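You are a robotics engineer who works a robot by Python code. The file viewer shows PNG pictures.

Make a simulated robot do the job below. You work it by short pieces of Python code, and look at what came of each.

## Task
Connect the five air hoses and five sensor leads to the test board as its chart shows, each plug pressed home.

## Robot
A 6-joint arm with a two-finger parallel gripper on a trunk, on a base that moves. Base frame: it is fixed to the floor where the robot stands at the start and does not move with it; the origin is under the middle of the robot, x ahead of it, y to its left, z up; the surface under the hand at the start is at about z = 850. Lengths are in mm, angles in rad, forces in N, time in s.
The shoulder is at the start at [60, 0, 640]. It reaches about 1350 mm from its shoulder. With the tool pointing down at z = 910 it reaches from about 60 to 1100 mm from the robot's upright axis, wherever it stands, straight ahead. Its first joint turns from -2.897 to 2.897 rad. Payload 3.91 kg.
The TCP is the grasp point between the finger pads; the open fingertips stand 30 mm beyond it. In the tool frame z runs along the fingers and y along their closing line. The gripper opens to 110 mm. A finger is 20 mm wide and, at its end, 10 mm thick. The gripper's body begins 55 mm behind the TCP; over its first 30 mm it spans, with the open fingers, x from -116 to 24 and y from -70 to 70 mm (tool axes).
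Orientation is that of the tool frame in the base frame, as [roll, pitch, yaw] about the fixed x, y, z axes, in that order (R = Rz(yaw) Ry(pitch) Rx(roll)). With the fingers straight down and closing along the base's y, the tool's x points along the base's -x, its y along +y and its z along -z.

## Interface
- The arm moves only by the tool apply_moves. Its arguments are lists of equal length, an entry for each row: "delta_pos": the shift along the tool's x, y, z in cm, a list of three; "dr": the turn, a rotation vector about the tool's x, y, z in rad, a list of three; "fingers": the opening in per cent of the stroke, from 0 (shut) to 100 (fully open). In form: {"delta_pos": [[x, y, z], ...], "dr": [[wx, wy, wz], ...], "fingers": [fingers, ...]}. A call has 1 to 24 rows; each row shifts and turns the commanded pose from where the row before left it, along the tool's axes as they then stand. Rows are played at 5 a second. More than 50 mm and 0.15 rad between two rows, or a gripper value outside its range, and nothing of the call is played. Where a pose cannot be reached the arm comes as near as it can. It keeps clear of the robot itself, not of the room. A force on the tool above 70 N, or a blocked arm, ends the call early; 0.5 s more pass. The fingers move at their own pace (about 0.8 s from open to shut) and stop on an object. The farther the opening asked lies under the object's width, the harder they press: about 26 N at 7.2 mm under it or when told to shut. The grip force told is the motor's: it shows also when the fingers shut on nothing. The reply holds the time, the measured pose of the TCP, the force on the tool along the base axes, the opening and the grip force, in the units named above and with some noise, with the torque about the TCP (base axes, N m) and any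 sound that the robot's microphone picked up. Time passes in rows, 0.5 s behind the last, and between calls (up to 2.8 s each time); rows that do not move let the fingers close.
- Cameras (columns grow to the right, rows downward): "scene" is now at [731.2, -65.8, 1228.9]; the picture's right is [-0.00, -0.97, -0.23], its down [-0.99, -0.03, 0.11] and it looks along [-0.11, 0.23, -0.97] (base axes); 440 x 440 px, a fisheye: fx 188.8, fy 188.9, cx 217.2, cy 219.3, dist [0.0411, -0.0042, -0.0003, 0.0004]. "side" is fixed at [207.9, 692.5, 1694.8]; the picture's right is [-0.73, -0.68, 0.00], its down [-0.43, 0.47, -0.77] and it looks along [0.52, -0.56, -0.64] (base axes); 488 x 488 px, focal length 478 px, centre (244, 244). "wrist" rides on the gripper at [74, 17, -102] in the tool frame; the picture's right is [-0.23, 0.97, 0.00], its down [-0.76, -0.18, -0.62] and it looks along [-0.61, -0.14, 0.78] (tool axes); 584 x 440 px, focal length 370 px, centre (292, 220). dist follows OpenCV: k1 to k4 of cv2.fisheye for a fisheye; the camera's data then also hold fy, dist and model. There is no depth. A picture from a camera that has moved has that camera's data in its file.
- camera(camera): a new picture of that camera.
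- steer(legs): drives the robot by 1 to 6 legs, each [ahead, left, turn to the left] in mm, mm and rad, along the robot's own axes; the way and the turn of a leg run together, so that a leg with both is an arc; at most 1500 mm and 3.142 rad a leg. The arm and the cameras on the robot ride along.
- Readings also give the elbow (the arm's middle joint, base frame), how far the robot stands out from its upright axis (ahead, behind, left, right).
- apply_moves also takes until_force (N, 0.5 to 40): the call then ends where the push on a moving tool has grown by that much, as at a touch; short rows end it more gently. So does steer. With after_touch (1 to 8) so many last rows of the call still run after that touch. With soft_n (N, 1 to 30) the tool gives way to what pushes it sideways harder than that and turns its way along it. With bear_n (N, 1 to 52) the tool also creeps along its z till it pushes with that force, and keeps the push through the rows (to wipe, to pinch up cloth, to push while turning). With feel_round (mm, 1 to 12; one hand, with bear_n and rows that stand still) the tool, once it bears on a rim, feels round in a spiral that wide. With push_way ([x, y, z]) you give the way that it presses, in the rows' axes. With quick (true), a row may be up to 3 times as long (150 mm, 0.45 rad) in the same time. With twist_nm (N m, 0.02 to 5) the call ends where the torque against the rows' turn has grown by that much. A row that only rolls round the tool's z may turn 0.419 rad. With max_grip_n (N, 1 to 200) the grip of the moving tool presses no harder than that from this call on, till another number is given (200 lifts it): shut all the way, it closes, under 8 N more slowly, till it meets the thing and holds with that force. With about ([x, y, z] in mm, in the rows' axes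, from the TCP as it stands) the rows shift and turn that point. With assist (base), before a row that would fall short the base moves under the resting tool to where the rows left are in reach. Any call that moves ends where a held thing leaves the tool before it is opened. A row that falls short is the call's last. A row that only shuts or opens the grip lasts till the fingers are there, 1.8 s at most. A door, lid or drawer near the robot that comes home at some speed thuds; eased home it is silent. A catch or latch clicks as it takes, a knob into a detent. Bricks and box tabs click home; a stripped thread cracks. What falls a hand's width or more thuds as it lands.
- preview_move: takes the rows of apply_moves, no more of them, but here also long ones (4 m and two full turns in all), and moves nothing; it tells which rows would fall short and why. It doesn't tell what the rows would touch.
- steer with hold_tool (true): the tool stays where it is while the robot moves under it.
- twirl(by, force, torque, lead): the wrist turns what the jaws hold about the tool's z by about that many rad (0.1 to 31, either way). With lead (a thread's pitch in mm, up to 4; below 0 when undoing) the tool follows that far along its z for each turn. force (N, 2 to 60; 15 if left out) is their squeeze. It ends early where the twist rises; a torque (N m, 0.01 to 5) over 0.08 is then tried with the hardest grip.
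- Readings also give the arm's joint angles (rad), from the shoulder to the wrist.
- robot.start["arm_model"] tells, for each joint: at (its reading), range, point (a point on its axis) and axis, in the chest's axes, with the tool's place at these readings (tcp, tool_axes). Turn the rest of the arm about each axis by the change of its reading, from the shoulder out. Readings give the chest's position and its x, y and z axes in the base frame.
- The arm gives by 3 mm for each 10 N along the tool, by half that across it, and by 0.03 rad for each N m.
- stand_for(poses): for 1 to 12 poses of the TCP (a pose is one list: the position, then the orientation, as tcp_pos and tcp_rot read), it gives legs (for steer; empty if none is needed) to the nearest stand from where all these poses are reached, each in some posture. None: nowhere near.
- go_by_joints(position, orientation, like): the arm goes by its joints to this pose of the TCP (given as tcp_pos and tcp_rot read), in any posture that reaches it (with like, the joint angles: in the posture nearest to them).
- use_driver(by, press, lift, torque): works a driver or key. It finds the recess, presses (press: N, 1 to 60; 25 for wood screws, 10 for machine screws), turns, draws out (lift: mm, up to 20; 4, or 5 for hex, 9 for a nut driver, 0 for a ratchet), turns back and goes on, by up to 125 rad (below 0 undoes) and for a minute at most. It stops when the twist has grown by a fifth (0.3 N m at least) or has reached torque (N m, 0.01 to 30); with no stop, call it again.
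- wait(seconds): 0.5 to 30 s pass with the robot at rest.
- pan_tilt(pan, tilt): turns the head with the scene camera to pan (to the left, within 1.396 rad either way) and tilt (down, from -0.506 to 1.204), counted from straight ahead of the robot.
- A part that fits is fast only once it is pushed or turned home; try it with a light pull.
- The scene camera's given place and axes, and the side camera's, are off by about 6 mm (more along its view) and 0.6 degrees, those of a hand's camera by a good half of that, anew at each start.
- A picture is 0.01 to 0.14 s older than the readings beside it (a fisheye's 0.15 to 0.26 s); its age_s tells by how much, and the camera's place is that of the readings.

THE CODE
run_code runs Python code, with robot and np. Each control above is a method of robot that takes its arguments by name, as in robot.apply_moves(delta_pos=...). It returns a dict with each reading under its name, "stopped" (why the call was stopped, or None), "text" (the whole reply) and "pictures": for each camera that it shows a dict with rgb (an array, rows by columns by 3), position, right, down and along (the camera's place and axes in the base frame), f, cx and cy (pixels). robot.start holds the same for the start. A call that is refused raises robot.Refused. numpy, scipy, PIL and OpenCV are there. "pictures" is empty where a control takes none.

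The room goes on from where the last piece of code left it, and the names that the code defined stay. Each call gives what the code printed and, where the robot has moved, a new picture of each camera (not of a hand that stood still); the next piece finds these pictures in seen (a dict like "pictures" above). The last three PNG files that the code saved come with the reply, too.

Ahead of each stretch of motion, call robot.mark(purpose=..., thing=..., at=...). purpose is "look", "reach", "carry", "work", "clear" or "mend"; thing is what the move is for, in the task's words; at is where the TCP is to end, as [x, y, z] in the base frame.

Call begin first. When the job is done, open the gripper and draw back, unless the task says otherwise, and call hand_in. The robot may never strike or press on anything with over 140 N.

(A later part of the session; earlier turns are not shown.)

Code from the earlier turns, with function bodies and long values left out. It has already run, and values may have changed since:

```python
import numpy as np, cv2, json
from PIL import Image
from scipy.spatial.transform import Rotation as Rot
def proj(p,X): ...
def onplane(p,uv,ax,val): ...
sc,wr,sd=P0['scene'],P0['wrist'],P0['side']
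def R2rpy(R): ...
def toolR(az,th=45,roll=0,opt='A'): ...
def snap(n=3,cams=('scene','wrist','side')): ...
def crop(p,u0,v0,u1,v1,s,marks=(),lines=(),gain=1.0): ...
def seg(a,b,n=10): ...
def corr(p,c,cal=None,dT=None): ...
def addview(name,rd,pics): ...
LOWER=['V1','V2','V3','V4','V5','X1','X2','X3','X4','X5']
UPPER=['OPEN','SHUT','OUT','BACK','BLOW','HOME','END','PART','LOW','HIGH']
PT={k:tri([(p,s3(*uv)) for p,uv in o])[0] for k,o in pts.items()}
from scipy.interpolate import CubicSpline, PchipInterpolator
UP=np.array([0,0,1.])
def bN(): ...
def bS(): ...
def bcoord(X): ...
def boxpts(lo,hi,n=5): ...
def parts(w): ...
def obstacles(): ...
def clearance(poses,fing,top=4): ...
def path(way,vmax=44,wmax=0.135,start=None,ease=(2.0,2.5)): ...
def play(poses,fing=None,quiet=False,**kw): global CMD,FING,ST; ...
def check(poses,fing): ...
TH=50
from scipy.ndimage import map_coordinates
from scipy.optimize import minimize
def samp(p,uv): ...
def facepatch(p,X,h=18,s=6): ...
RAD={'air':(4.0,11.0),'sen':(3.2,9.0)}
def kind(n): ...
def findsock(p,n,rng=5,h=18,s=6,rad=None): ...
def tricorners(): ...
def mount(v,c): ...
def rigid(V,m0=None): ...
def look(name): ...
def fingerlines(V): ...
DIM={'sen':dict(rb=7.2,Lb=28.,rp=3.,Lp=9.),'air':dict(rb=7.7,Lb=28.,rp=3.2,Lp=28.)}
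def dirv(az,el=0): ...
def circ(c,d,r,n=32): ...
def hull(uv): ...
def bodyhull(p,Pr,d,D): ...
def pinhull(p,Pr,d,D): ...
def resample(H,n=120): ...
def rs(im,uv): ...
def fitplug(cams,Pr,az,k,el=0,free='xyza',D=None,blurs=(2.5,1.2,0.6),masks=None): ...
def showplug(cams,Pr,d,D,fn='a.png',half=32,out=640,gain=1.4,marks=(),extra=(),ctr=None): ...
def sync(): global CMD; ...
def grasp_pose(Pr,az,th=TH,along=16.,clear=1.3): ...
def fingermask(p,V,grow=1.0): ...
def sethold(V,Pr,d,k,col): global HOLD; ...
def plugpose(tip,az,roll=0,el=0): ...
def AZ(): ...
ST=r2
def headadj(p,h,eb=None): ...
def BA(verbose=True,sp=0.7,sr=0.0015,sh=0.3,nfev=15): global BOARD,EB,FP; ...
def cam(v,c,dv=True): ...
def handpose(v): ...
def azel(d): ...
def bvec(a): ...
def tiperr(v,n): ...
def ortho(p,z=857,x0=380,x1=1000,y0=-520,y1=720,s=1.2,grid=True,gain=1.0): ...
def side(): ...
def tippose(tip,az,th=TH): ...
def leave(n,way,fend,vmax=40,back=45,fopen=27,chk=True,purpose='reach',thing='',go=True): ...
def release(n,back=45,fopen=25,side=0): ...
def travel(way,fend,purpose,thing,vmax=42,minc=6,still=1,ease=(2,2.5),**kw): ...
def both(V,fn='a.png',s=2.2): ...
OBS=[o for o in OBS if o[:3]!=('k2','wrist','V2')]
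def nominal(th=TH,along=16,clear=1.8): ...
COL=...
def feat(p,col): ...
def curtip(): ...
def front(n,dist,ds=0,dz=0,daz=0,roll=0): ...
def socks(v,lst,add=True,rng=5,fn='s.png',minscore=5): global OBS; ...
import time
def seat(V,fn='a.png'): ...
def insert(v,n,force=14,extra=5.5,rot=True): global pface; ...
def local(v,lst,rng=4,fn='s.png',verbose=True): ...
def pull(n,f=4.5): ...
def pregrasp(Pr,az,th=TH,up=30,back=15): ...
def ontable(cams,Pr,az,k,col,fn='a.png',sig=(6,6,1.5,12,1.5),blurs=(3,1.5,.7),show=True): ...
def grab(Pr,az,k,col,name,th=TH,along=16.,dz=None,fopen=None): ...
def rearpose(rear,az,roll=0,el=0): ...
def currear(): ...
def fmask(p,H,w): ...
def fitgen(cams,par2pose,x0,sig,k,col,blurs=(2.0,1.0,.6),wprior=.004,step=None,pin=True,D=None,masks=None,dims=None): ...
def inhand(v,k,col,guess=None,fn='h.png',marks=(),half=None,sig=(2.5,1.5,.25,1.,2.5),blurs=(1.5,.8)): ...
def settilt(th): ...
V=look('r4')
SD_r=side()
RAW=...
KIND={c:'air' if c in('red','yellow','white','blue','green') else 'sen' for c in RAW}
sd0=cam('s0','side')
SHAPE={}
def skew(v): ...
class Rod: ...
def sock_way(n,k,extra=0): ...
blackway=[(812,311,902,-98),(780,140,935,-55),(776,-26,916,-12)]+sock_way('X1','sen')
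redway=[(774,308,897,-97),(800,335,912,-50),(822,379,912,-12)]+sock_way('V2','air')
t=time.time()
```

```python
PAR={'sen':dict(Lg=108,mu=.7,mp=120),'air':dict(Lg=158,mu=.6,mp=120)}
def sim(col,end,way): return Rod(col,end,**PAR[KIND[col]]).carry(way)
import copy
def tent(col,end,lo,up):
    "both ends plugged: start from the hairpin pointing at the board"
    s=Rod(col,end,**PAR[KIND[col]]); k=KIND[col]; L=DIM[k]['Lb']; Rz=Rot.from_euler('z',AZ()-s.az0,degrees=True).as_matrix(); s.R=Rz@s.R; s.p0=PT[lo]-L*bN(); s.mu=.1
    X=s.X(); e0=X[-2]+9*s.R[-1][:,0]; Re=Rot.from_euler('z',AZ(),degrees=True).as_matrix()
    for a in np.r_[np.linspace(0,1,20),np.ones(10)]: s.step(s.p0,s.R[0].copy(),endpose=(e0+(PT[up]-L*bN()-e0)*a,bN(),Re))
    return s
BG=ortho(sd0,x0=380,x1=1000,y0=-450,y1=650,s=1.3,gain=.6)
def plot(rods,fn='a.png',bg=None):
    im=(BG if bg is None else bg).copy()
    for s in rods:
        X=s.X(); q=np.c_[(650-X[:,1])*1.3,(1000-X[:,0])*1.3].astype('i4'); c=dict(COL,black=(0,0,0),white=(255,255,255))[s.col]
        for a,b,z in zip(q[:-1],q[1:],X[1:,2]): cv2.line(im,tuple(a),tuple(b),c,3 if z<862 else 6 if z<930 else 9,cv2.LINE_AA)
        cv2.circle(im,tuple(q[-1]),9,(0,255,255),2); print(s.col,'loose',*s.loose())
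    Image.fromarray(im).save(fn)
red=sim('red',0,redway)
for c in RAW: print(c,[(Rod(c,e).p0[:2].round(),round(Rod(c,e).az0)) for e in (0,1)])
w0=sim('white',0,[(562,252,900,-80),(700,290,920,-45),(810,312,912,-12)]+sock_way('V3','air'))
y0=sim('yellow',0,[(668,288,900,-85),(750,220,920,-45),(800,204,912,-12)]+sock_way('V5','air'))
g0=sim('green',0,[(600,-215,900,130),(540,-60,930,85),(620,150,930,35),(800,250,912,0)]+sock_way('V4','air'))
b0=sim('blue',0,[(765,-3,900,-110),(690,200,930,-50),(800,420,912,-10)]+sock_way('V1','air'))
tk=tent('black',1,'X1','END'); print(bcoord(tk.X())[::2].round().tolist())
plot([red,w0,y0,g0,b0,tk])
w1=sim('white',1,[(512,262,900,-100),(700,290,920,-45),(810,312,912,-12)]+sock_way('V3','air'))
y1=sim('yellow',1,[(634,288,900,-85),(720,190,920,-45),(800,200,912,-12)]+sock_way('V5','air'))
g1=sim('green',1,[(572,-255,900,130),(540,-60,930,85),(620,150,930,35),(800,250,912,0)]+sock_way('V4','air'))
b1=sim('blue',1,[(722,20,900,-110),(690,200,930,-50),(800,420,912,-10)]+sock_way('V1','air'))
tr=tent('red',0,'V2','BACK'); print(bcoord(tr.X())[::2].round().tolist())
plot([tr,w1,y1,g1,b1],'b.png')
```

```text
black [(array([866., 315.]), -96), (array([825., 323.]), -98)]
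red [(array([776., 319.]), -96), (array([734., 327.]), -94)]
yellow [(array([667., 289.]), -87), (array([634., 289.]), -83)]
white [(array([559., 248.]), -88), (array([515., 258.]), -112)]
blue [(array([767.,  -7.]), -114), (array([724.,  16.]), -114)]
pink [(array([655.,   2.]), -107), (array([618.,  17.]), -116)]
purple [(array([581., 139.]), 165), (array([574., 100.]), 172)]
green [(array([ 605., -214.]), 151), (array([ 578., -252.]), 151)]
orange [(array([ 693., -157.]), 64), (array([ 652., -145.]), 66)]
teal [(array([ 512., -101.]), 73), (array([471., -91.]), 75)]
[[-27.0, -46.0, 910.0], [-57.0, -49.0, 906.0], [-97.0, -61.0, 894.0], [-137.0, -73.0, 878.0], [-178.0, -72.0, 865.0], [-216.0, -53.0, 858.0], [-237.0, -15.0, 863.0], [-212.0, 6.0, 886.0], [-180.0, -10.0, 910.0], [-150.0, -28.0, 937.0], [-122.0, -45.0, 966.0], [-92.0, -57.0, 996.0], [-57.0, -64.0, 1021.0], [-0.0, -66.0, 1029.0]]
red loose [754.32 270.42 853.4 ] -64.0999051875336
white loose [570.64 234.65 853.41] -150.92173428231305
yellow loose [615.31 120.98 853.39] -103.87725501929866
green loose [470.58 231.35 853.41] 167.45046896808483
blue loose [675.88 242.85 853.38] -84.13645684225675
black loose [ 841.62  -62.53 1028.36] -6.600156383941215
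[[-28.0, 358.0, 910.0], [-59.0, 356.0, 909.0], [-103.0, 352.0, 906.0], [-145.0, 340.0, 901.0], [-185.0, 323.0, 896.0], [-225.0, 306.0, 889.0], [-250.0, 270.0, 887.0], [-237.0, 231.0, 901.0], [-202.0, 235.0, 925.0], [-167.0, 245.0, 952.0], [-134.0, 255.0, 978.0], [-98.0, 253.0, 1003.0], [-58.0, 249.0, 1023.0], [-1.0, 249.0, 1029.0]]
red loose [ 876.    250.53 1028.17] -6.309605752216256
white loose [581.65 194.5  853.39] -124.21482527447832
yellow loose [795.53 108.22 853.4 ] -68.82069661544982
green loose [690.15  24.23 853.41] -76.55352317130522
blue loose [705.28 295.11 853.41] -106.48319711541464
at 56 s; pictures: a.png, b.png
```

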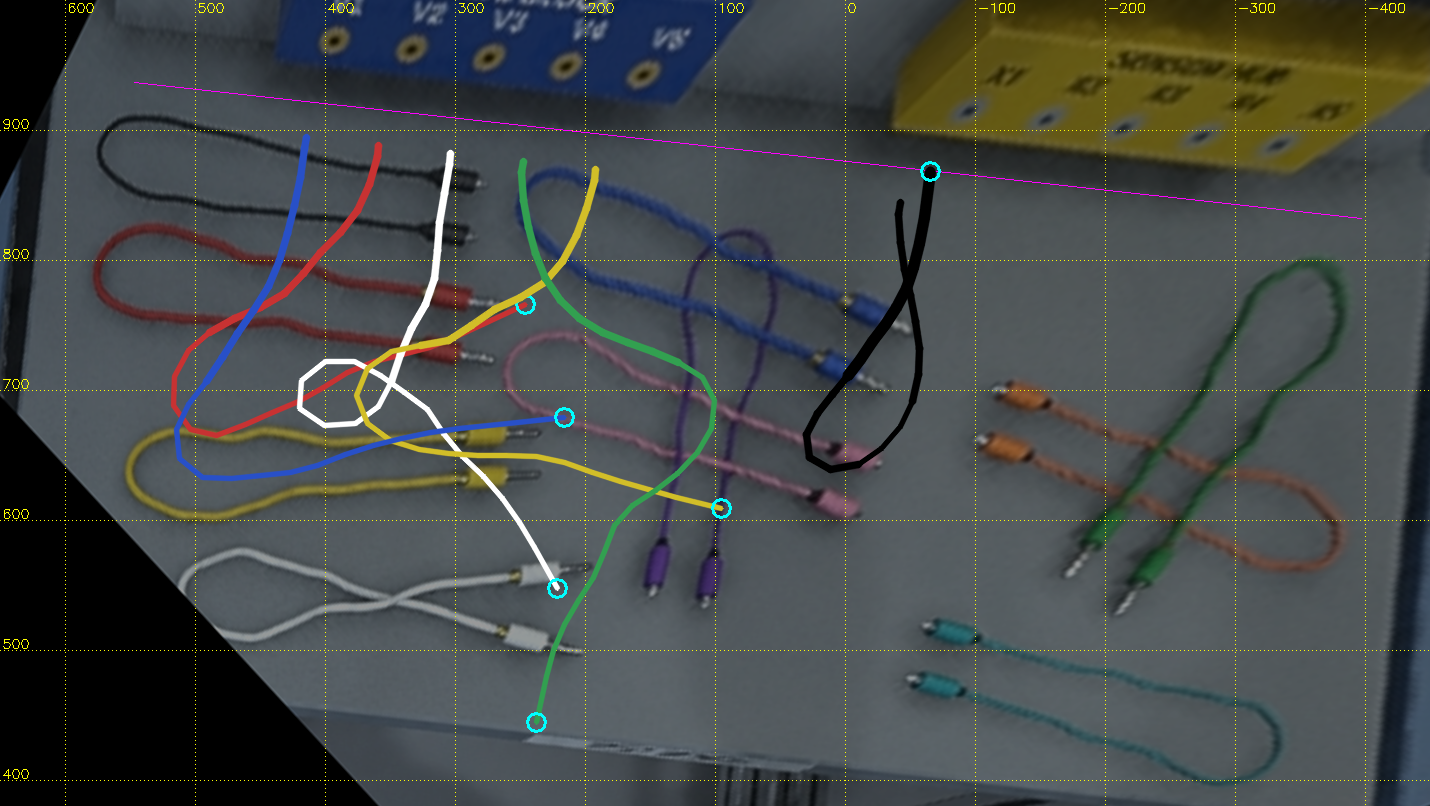

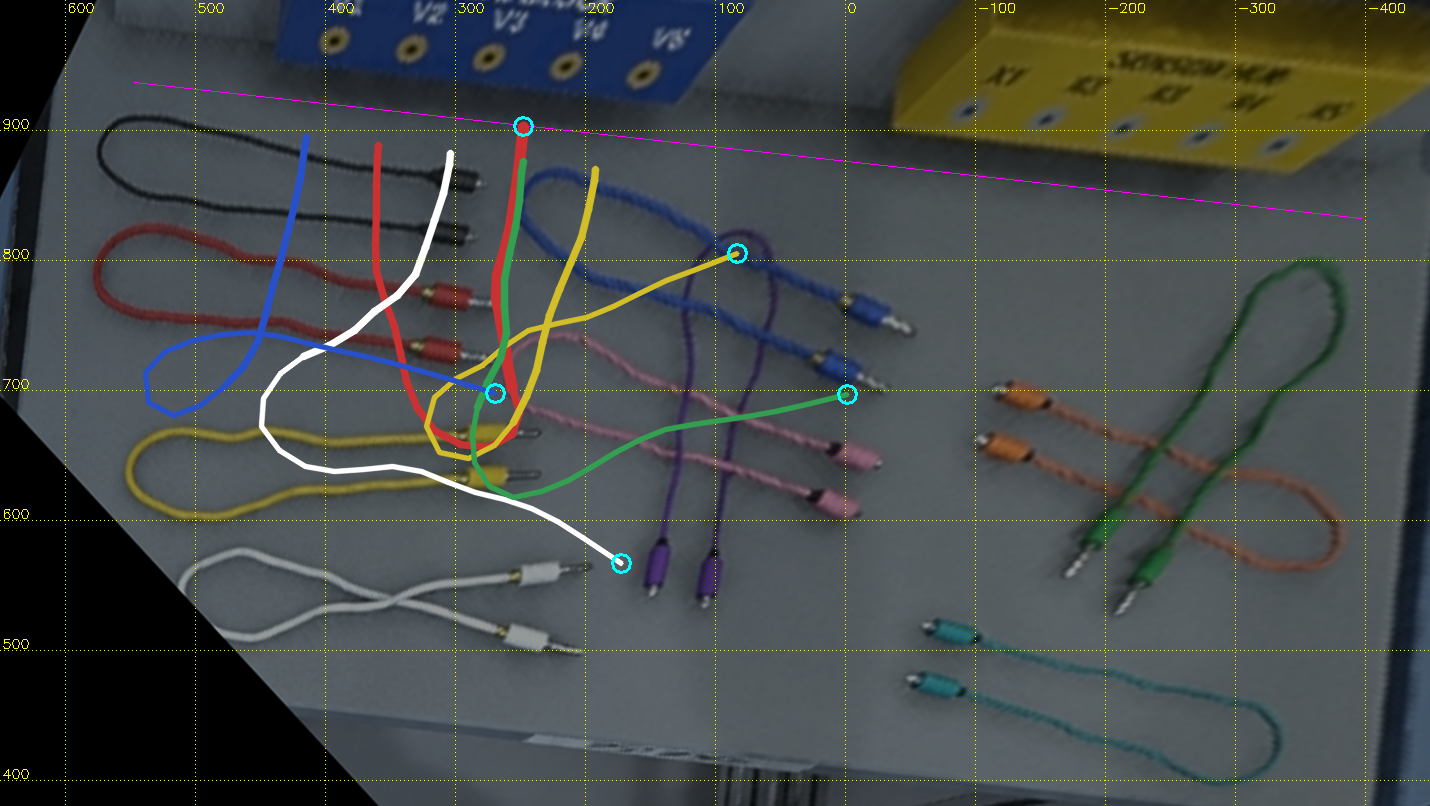

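```python
release('V2')
pre=pregrasp((730,283),-78)
travel([(pre[0]+[25,18,32],toolR(-55,TH)),pre],28,'reach','red air hose, second plug',still=2); V=look('r5'); both(V)
cs=[cam('r5','scene'),cam('r5','wrist')]; Pr,az=ontable(cs,(730,283),-78,'air','red','b.png')
```

```text
t 57.2 tcp [841.8 363.5 956.9] err [-0.3   0.88 -1.79] [-0.59 -0.05 -0.43] F [-0.2, -0.4, -0.3] w 27.5 0.1 | None | ["joints allow a turn about the tool's z of: [1.745, -4.189]"]
11 rows [(('fing', 'V2'), (28.1, 0)), (('fing', 'table'), (31.3, 10)), (('wcam', 'table'), (48.6, 10)), (('fing', 'valve'), (51.1, 0))] every row is in reach
t 60.0 tcp [724.5 305.6 905.8] err [-0.93  1.1  -2.44] [-0.55  0.02 -0.57] F [-0.1, 0.6, 0.5] w 30.5 0.0 | None | ['mean force: [-0.2, -0.4, 0.34]', "joints allow a turn about the tool's z of: [0.873, -5.061]"]
red rear [730.16 283.87 856.71] mid z 856.57 az,el [-77.87  -0.57] score 4.05
at 60 s; pictures: scene, wrist, side, a.png, b.png
```

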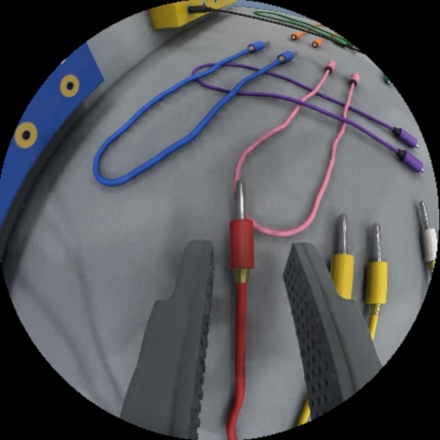

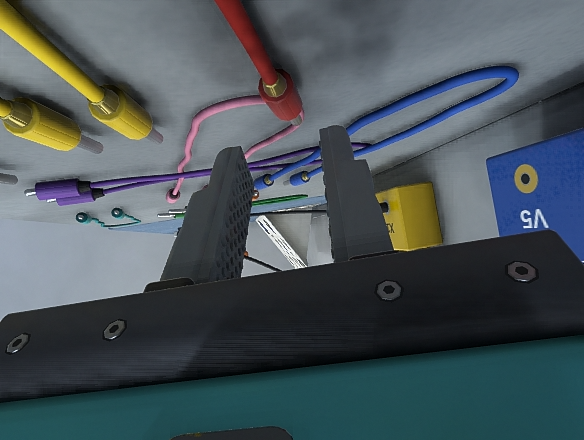

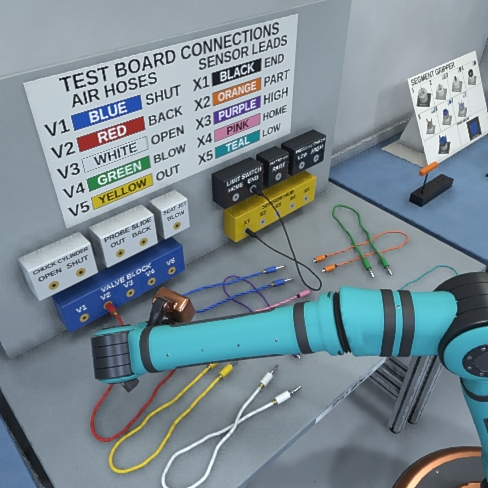

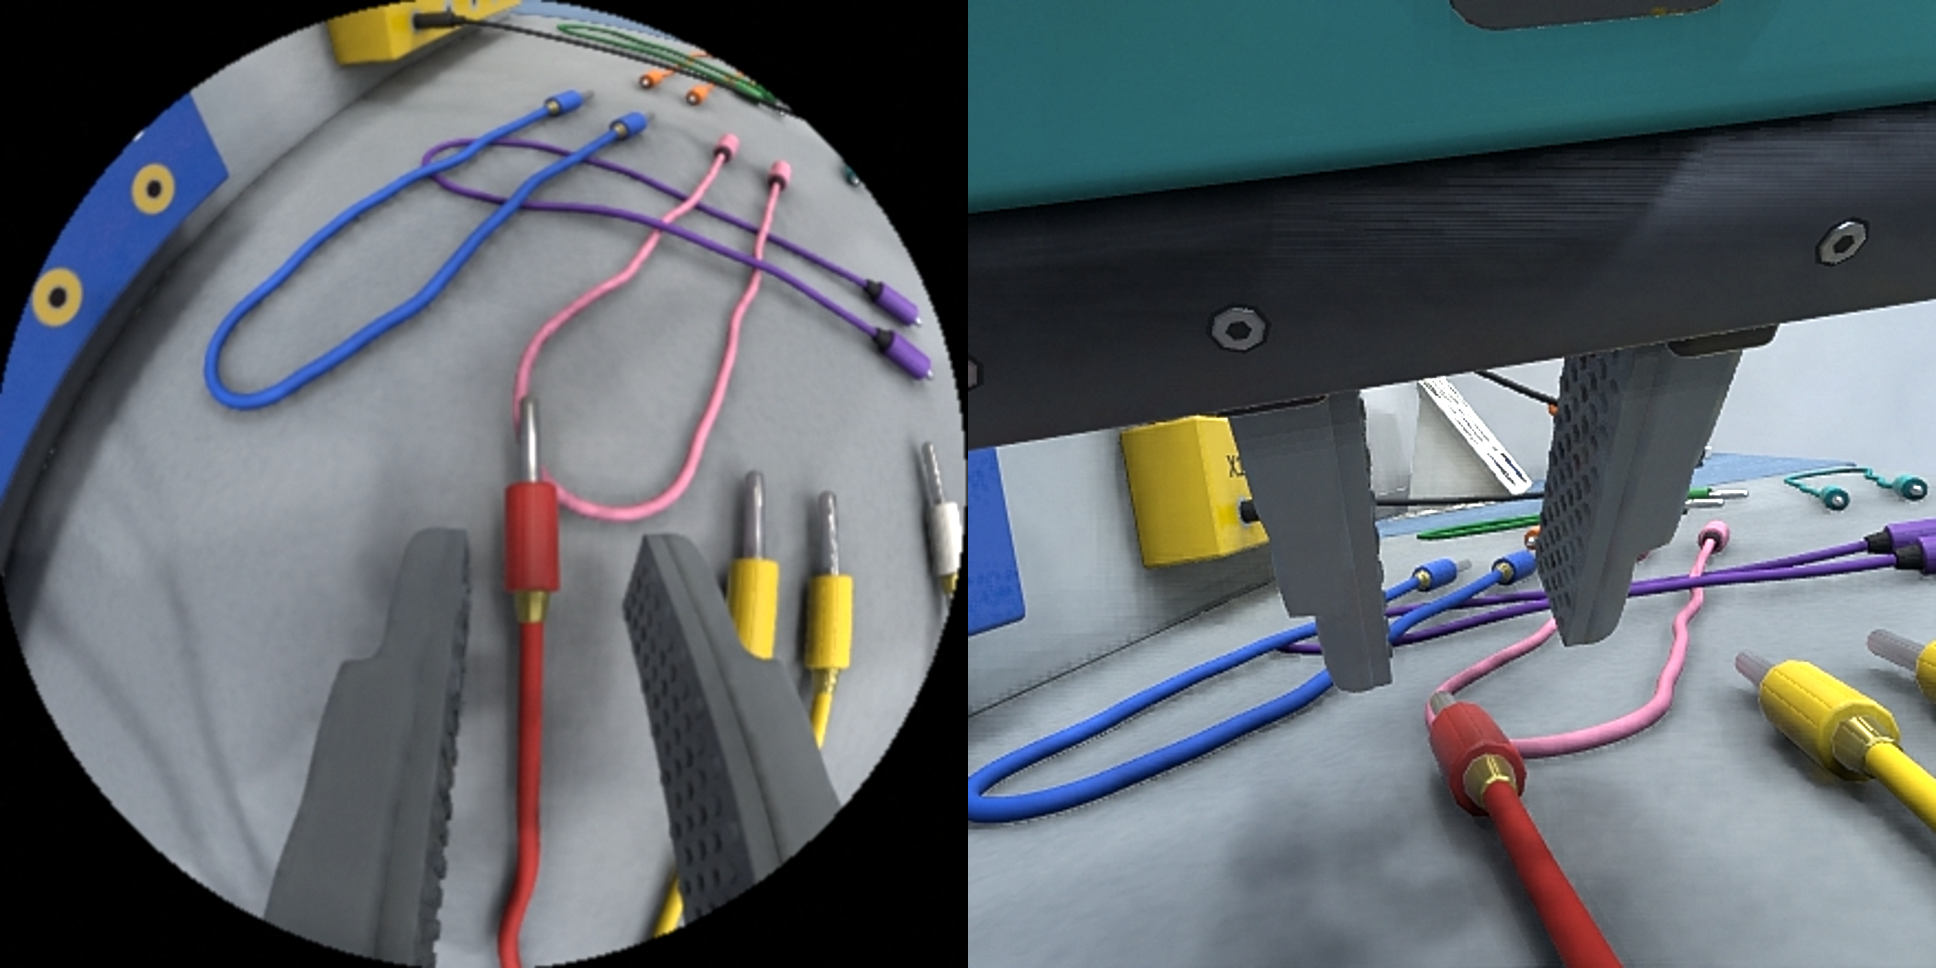

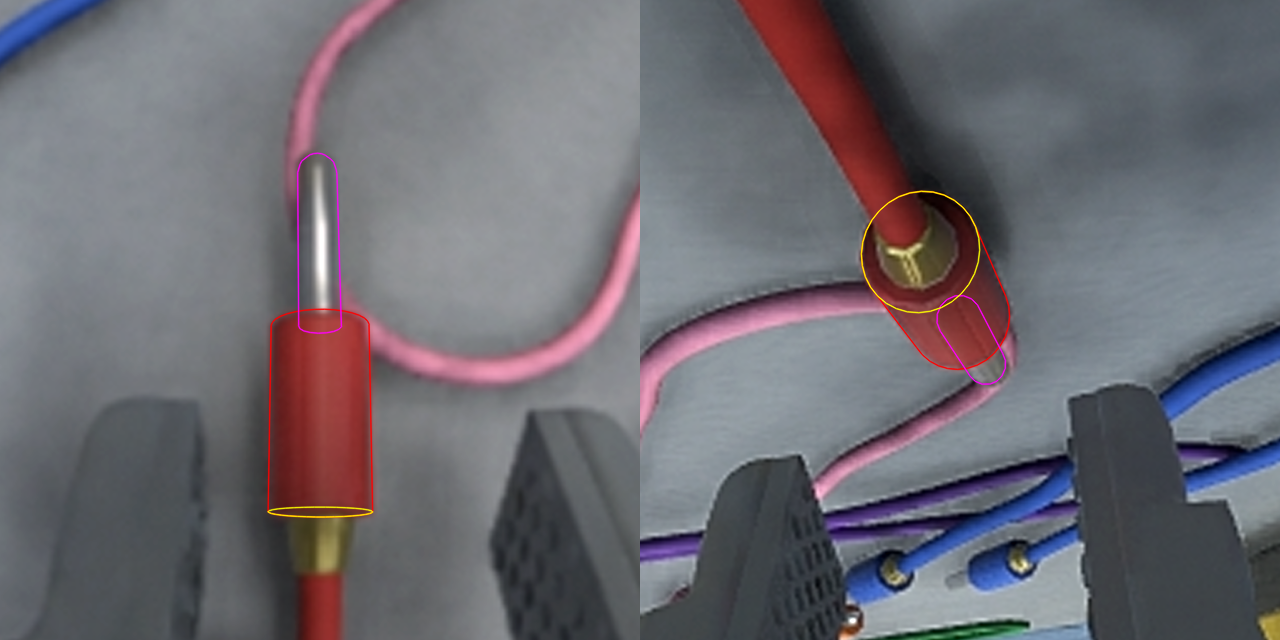

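```python
grab(Pr,az,'air','red','r6',along=15,dz=0)
assert 12.5<ST['grip_width']<14.5
c=currear()
way=[rearpose(c+[3,0,55],az),rearpose([765,275,1015],-52),front('BACK',40,0,3,-8),front('BACK',15)]
travel(way,0,'carry','red air hose to BACK',vmax=34,still=2); V=look('r7'); both(V)
```

```text
[(('fing', 'table'), (1.3, 3)), (('wcam', 'table'), (18.6, 3)), (('body', 'table'), (45.2, 3))]
t 62.2 tcp [728.6 291.4 879.6] err [ 0.12 -0.27  1.36] [ 0.25  0.11 -0.21] F [-0.2, -0.1, -0.2] w 13.4 26.1 | None | ['mean force: [-0.04, -0.06, 0.03]', "joints allow a turn about the tool's z of: [0.873, -5.061]"]
change fwd,up,side,yaw,pitch [ 0.65  0.45  0.28 -0.11  1.14] score 2.31
hold rear [10.96  0.29 20.47] tilt 48.9 yaw -0.1
(array([730.62, 283.1 , 858.01]), array([-78.2,   0.9]))
13 rows [(('fing', 'table'), (19.1, 0)), (('wcam', 'table'), (37.8, 0)), (('fing', 'upV'), (51.0, 12)), (('body', 'table'), (63.5, 0))] every row is in reach
t 65.3 tcp [ 824.1  258.7 1050. ] err [ 0.24  2.74 -1.19] [-0.27  0.13  0.2 ] F [0.4, -0.2, -0.4] w 13.3 26.1 | None | ['mean force: [0.42, 0.14, -0.69]', "joints allow a turn about the tool's z of: [2.094, -3.84]"]
at 66 s; pictures: scene, wrist, side, h.png, a.png
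```

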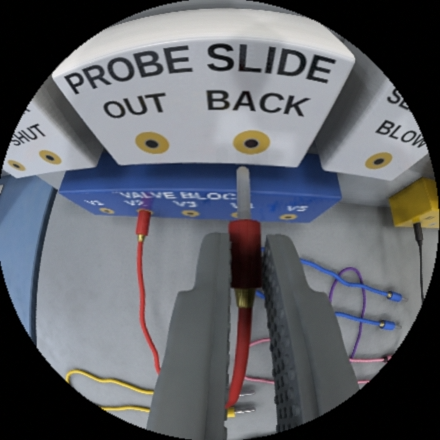

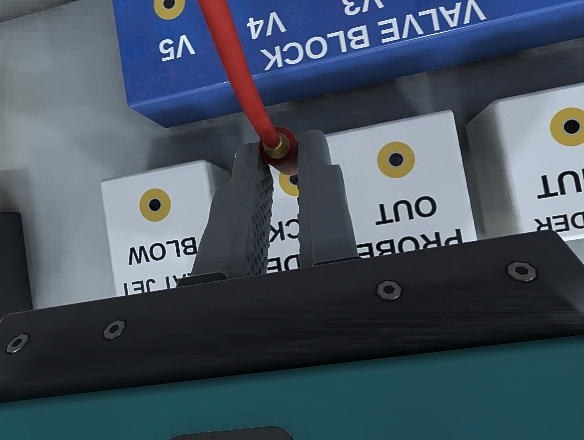

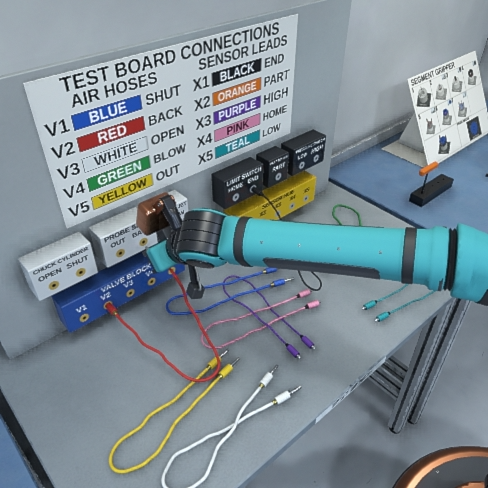

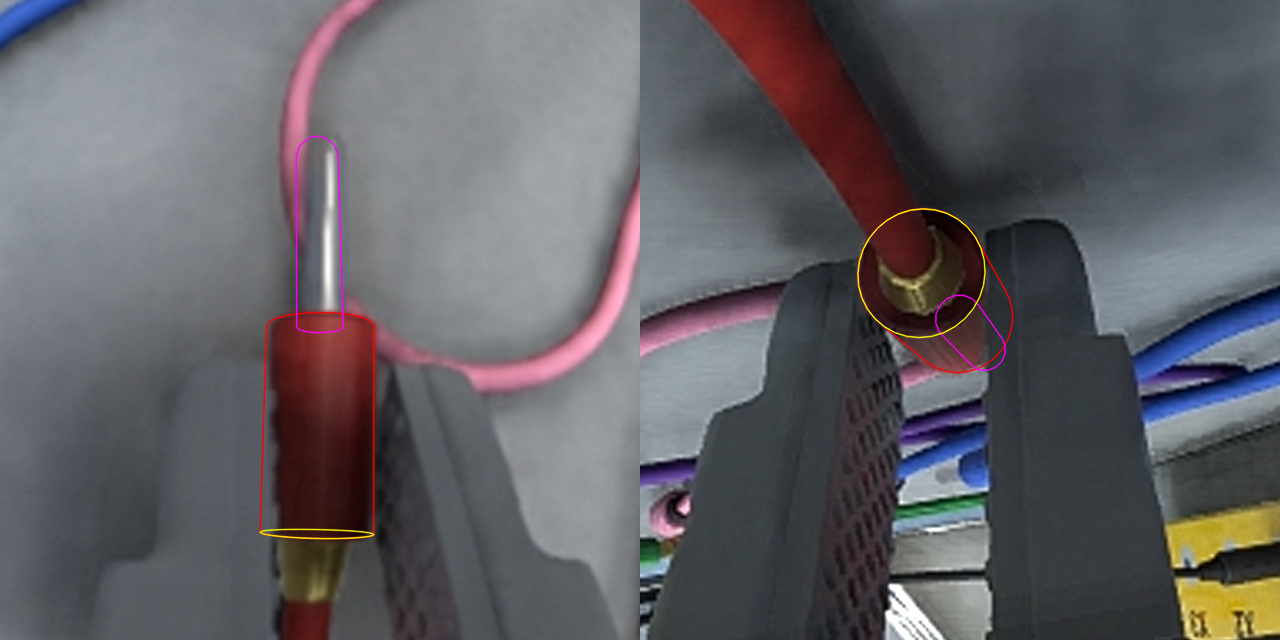

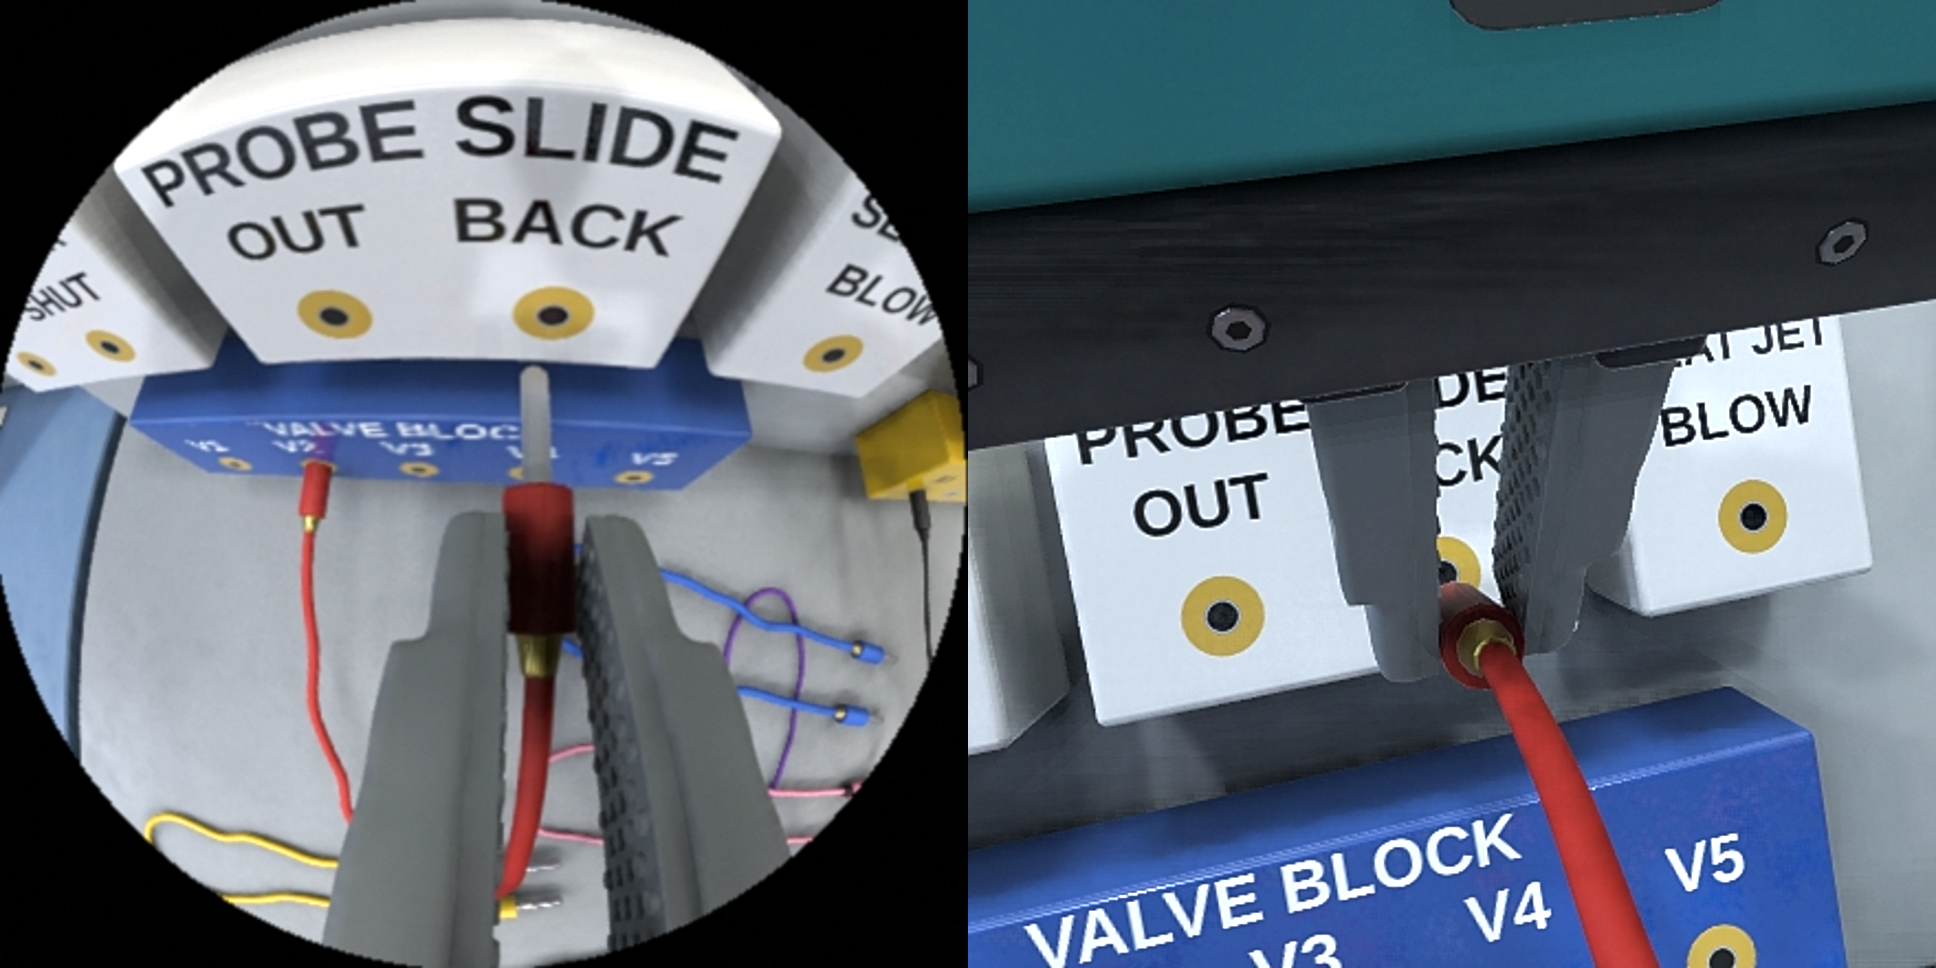

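```python
socks('r7',[('scene','OUT'),('scene','BACK'),('scene','BLOW'),('scene','SHUT'),('scene','OPEN'),('wrist','OUT'),('wrist','BLOW'),('wrist','SHUT'),('wrist','V5')],rng=5)
OBS=[o for o in OBS if o[0]!='k5']
d=BA(True,sp=1.0,nfev=8)
print(inhand('r7','air','red',marks=[PT['BACK']],half=52)); print(tiperr('r7','BACK'))
print({n:bcoord(PT[n])[0].round(1).tolist() for n in LOWER+UPPER})
```

```text
r7 scene OUT off [ 0.95 -0.55] r [3.52 8.93] score 6.0 REJ
r7 scene BACK off [ 0.7  -0.44] r [ 3.49 10.97] score 6.7 REJ
r7 scene BLOW off [ 0.85 -0.36] r [ 3.56 11.29] score 4.9 REJ
r7 scene SHUT off [ 2.01 -0.43] r [ 3.48 11.57] score 4.7 REJ
r7 scene OPEN off [ 1.66 -0.15] r [ 3.6  10.36] score 3.1 REJ
r7 wrist OUT off [ 0.83 -0.16] r [ 3.61 10.75] score 10.9 
r7 wrist BLOW off [ 0.87 -0.22] r [ 3.61 10.84] score 11.0 
r7 wrist SHUT off [ 1.55 -0.17] r [3.6  9.41] score 12.2 
r7 wrist V5 off [ 1.05 -0.21] r [ 3.54 10.15] score 9.7 
scene [-6.53  1.45  5.41] [-0.16 -0.12 -0.1 ] +- [0.3  0.29 0.59] [0.13 0.12 0.18]
wrist [ 2.06  1.   -1.44] [-0.32 -0.07 -0.3 ] +- [0.33 0.32 0.41] [0.1  0.11 0.05]
side [ 3.77  4.54 16.16] [0.01 0.2  0.02] +- [4.15 3.85 2.42] [0.18 0.2  0.14]
EB [-0.49 -3.31 -1.14] [ 0.06  0.13 -0.01] +- [0.25 0.26 0.52] [0.1  0.15 0.18]
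board 876.12 -6.34 [ 909.62 1029.54] +- [0.51 0.   0.44 0.48] FP [-0.28  0.9  -0.06]
{'s0/scene': 0.19, 's0/wrist': 0.17, 's0/side': 0.17, 'b1/scene': 0.33, 'b1/wrist': 0.11, 'b2/scene': 0.17, 'b2/wrist': 0.25, 'b3/scene': 0.07, 'b3/wrist': 0.05, 'k1/scene': 0.05, 'k1/wrist': 0.08, 'k2/scene': 0.08, 'k2/wrist': 0.04, 'k4/scene': 0.05, 'k4/wrist': 0.06, 'r3/scene': 0.1, 'r3/wrist': 0.06, 'r7/wrist': 0.01, 's1/wrist/tool': 0.35, 's1/scene/tool': 0.48, 'b1/wrist/tool': 0.4, 'b1/scene/tool': 0.74, 'b2/scene/tool': 0.34, 'b3/scene/tool': 0.25}
  b1 [-0.04  0.1  -0.47] [ 0.    0.02 -0.08] [0.03 0.08 0.02]
  b2 [0.29 0.48 0.23] [-0.01 -0.02 -0.02] [-0.02 -0.07 -0.1 ]
  b3 [ 0.09 -0.39 -0.47] [0.02 0.   0.02] [ 0.1  -0.03  0.11]
  k1 [-0.72 -0.28  1.1 ] [-0.03 -0.01  0.04] [-0.04  0.29 -0.15]
  k2 [ 0.12  0.4  -0.05] [ 0.01 -0.   -0.01] [ 0.02 -0.    0.09]
  k4 [-0.66 -0.37 -0.29] [-0.03  0.01 -0.02] [-0.02 -0.19 -0.06]
  r3 [ 1.11 -0.05 -0.61] [-0.02  0.    0.05] [-0.05 -0.    0.18]
  r7 [-0.09  0.83 -0.08] [ 0.02 -0.    0.01] [-0. -0.  0.]
  s0 [ 0.29 -0.07  0.2 ] [-0.02 -0.   -0.02] [-1.14 -0.67 -0.23]
  s1 [-0.  0.  0.] [0. 0. 0.] [-0.   -0.02 -0.06]
change fwd,up,side,yaw,pitch [-0.31 -0.06  0.32  1.56  0.27] score 2.96
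hold rear [11.23  0.1  20.3 ] tilt 48.6 yaw 1.6
(array([ 831.83,  258.7 , 1028.09]), array([-4.5,  0.2]))
[-15.63   5.28  -1.28]
{'V1': [-0.0, 414.0, 909.6], 'V2': [-0.1, 358.0, 909.7], 'V3': [0.0, 302.0, 909.6], 'V4': [0.0, 246.0, 909.6], 'V5': [0.0, 189.9, 909.6], 'X1': [0.1, -45.7, 909.6], 'X2': [0.0, -102.1, 909.6], 'X3': [-0.0, -158.3, 909.6], 'X4': [-0.1, -214.4, 909.6], 'X5': [-0.0, -270.2, 909.6], 'OPEN': [-0.0, 450.1, 1029.5], 'SHUT': [0.0, 393.9, 1029.6], 'OUT': [-0.0, 304.9, 1029.5], 'BACK': [0.0, 248.8, 1029.5], 'BLOW': [-0.0, 162.0, 1029.5], 'HOME': [-0.0, -10.3, 1029.5], 'END': [0.0, -66.2, 1029.6], 'PART': [0.0, -153.3, 1029.6], 'LOW': [0.0, -240.2, 1029.6], 'HIGH': [-0.0, -296.3, 1029.5]}
at 66 s; pictures: s.png, h.png
```

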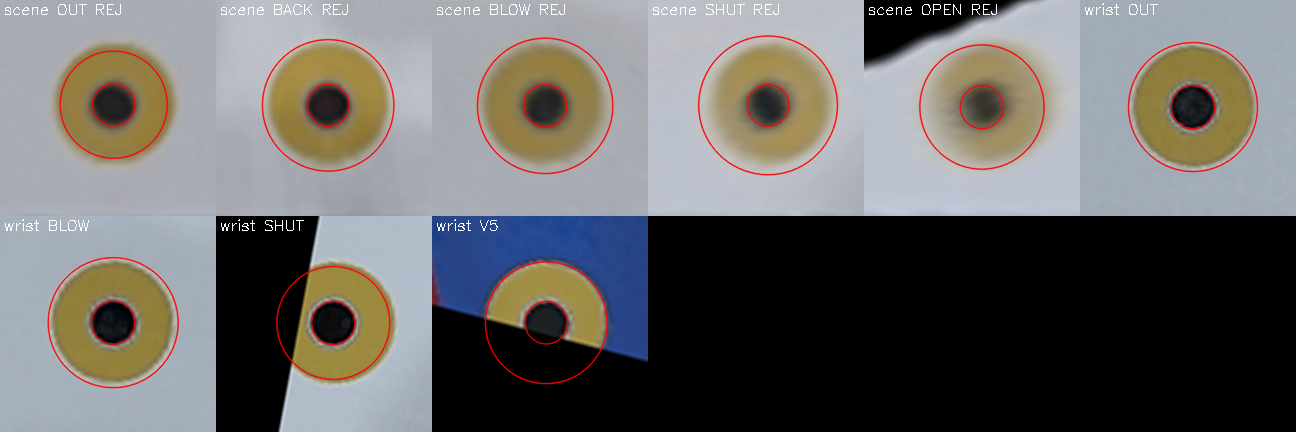

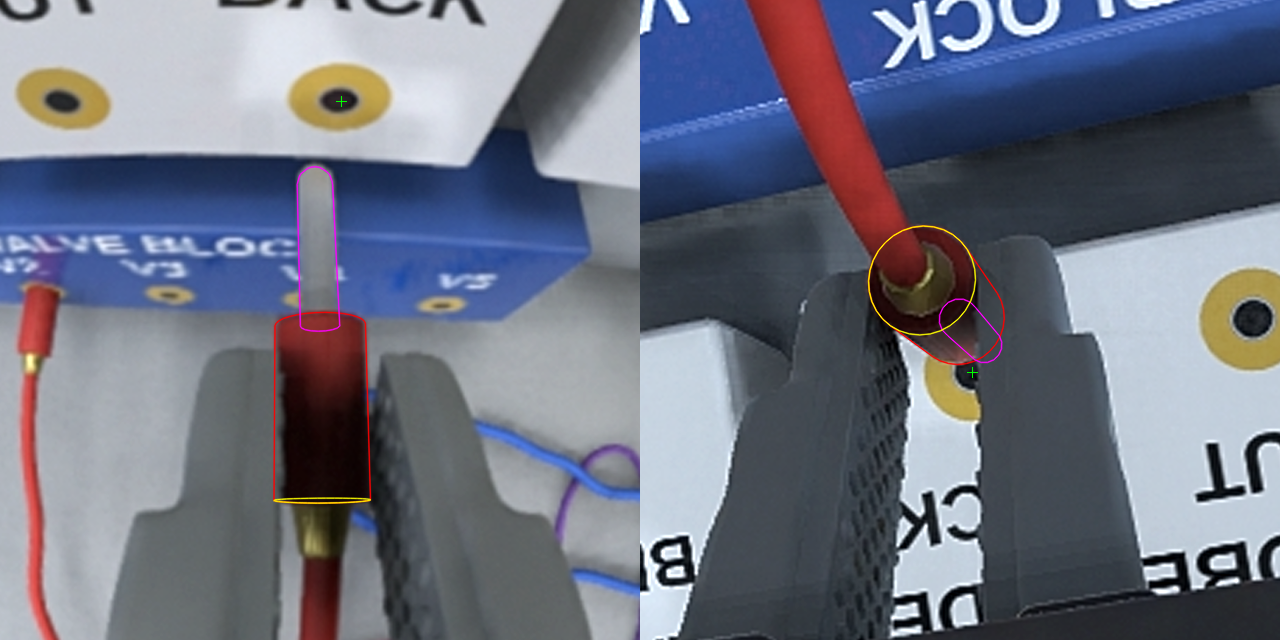

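```python
_fs=findsock
import inspect
def findsock(p,n,rng=5,h=18,s=6,rad=None):
    X=PT[n]; im=facepatch(p,X,h,s); f=cv2.GaussianBlur(im.astype('f4'),(0,0),1.5)
    gx=cv2.Sobel(f,-1,1,0)/8; gy=cv2.Sobel(f,-1,0,1)/8; an=np.linspace(0,2*np.pi,72,endpoint=False); e=np.c_[np.cos(an),np.sin(an)]
    rh,rr=rad or RAD[kind(n)]; lum=np.array([.4,.4,.2])
    cw=(np.array([.6,.4,-.5]) if n in LOWER else np.array([.4,.2,-1.])) if kind(n)=='air' else (np.array([-.2,-.1,1.]) if n in LOWER else lum)
    G=[(gx@lum,gy@lum),(-gx@cw,-gy@cw)]
    def score(c,rs=(rh,rr)):
        c=np.atleast_2d(c); t=0
        for (ax,ay),rho in zip(G,rs):
            q=(c[:,None,:]+rho*e[None]+h)*s-.5
            v=map_coordinates(ax,[q[...,1],q[...,0]],order=1)*e[:,0]+map_coordinates(ay,[q[...,1],q[...,0]],order=1)*e[:,1]
            t=t+(np.sign(v)*np.abs(v)**.7).mean(1)
        return t
    g=np.arange(-rng,rng+.01,.4); C=np.array(np.meshgrid(g,g)).reshape(2,-1).T; c=C[score(C).argmax()]
    o=minimize(lambda x:-score(x[:2],(x[2],x[3]))[0],np.r_[c,rh,rr],method='Nelder-Mead',options=dict(initial_simplex=np.r_[c,rh,rr]+np.r_[np.zeros((1,4)),np.eye(4)*.3],xatol=.01)); c=o.x[:2]
    im=im.copy()
    for rho in o.x[2:]: cv2.circle(im,tuple((((c+h)*s-.5)*16).round().astype(int)),int(rho*s*16),(255,0,0),1,cv2.LINE_AA,4)
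    return X-c[0]*bS()-c[1]*UP,c,o.x[2:],-o.fun,im
local('r7',[('scene','OUT'),('scene','BACK'),('scene','BLOW'),('wrist','OUT'),('wrist','BLOW'),('wrist','SHUT'),('wrist','V5')])
settilt(49.0)
r,dep=insert('r7','BACK',force=16,extra=6.5)
if 'snap' in r['text']: pull('BACK',6)
V=look('r8'); seat(V)
```

```text
local r7 [('s', 'OUT'), ('s', 'BACK'), ('s', 'BLOW'), ('w', 'OUT'), ('w', 'BLOW'), ('w', 'SHUT'), ('w', 'V5')] dv [-0.12  0.77 -0.1 ] [ 0.02 -0.01  0.04] dh [-0.04 -0.05 -0.09] res px [-0.1, 0.1, 0.2, 0.0, -0.2, -0.1, 0.0, 0.0, 0.0, -0.0, 0.0, 0.0, 0.0, 0.0]
err [-15.65   5.25  -1.61] turn [-0.03 -0.24 -1.9 ] 14 rows
t 67.5 tcp [ 839.3  252.  1053.3] err [-35.18   2.01   1.97] [0.14 0.46 0.1 ] F [-5.5, 2.5, 0.5] w 13.3 25.6 | stopped in row 7: the force on the tool changed by as much as was asked; the commanded pose now lies on the row's line, as far along as the tool got | ["joints allow a turn about the tool's z of: [2.094, -3.84]", "stopped in row 7: the force on the tool changed by as much as was asked; the commanded pose now lies on the row's line, as far along as the tool got"]
depth [ 0.31 -1.89  1.97] of 29.5
at 68 s; pictures: scene, wrist, side, s.png, a.png
```

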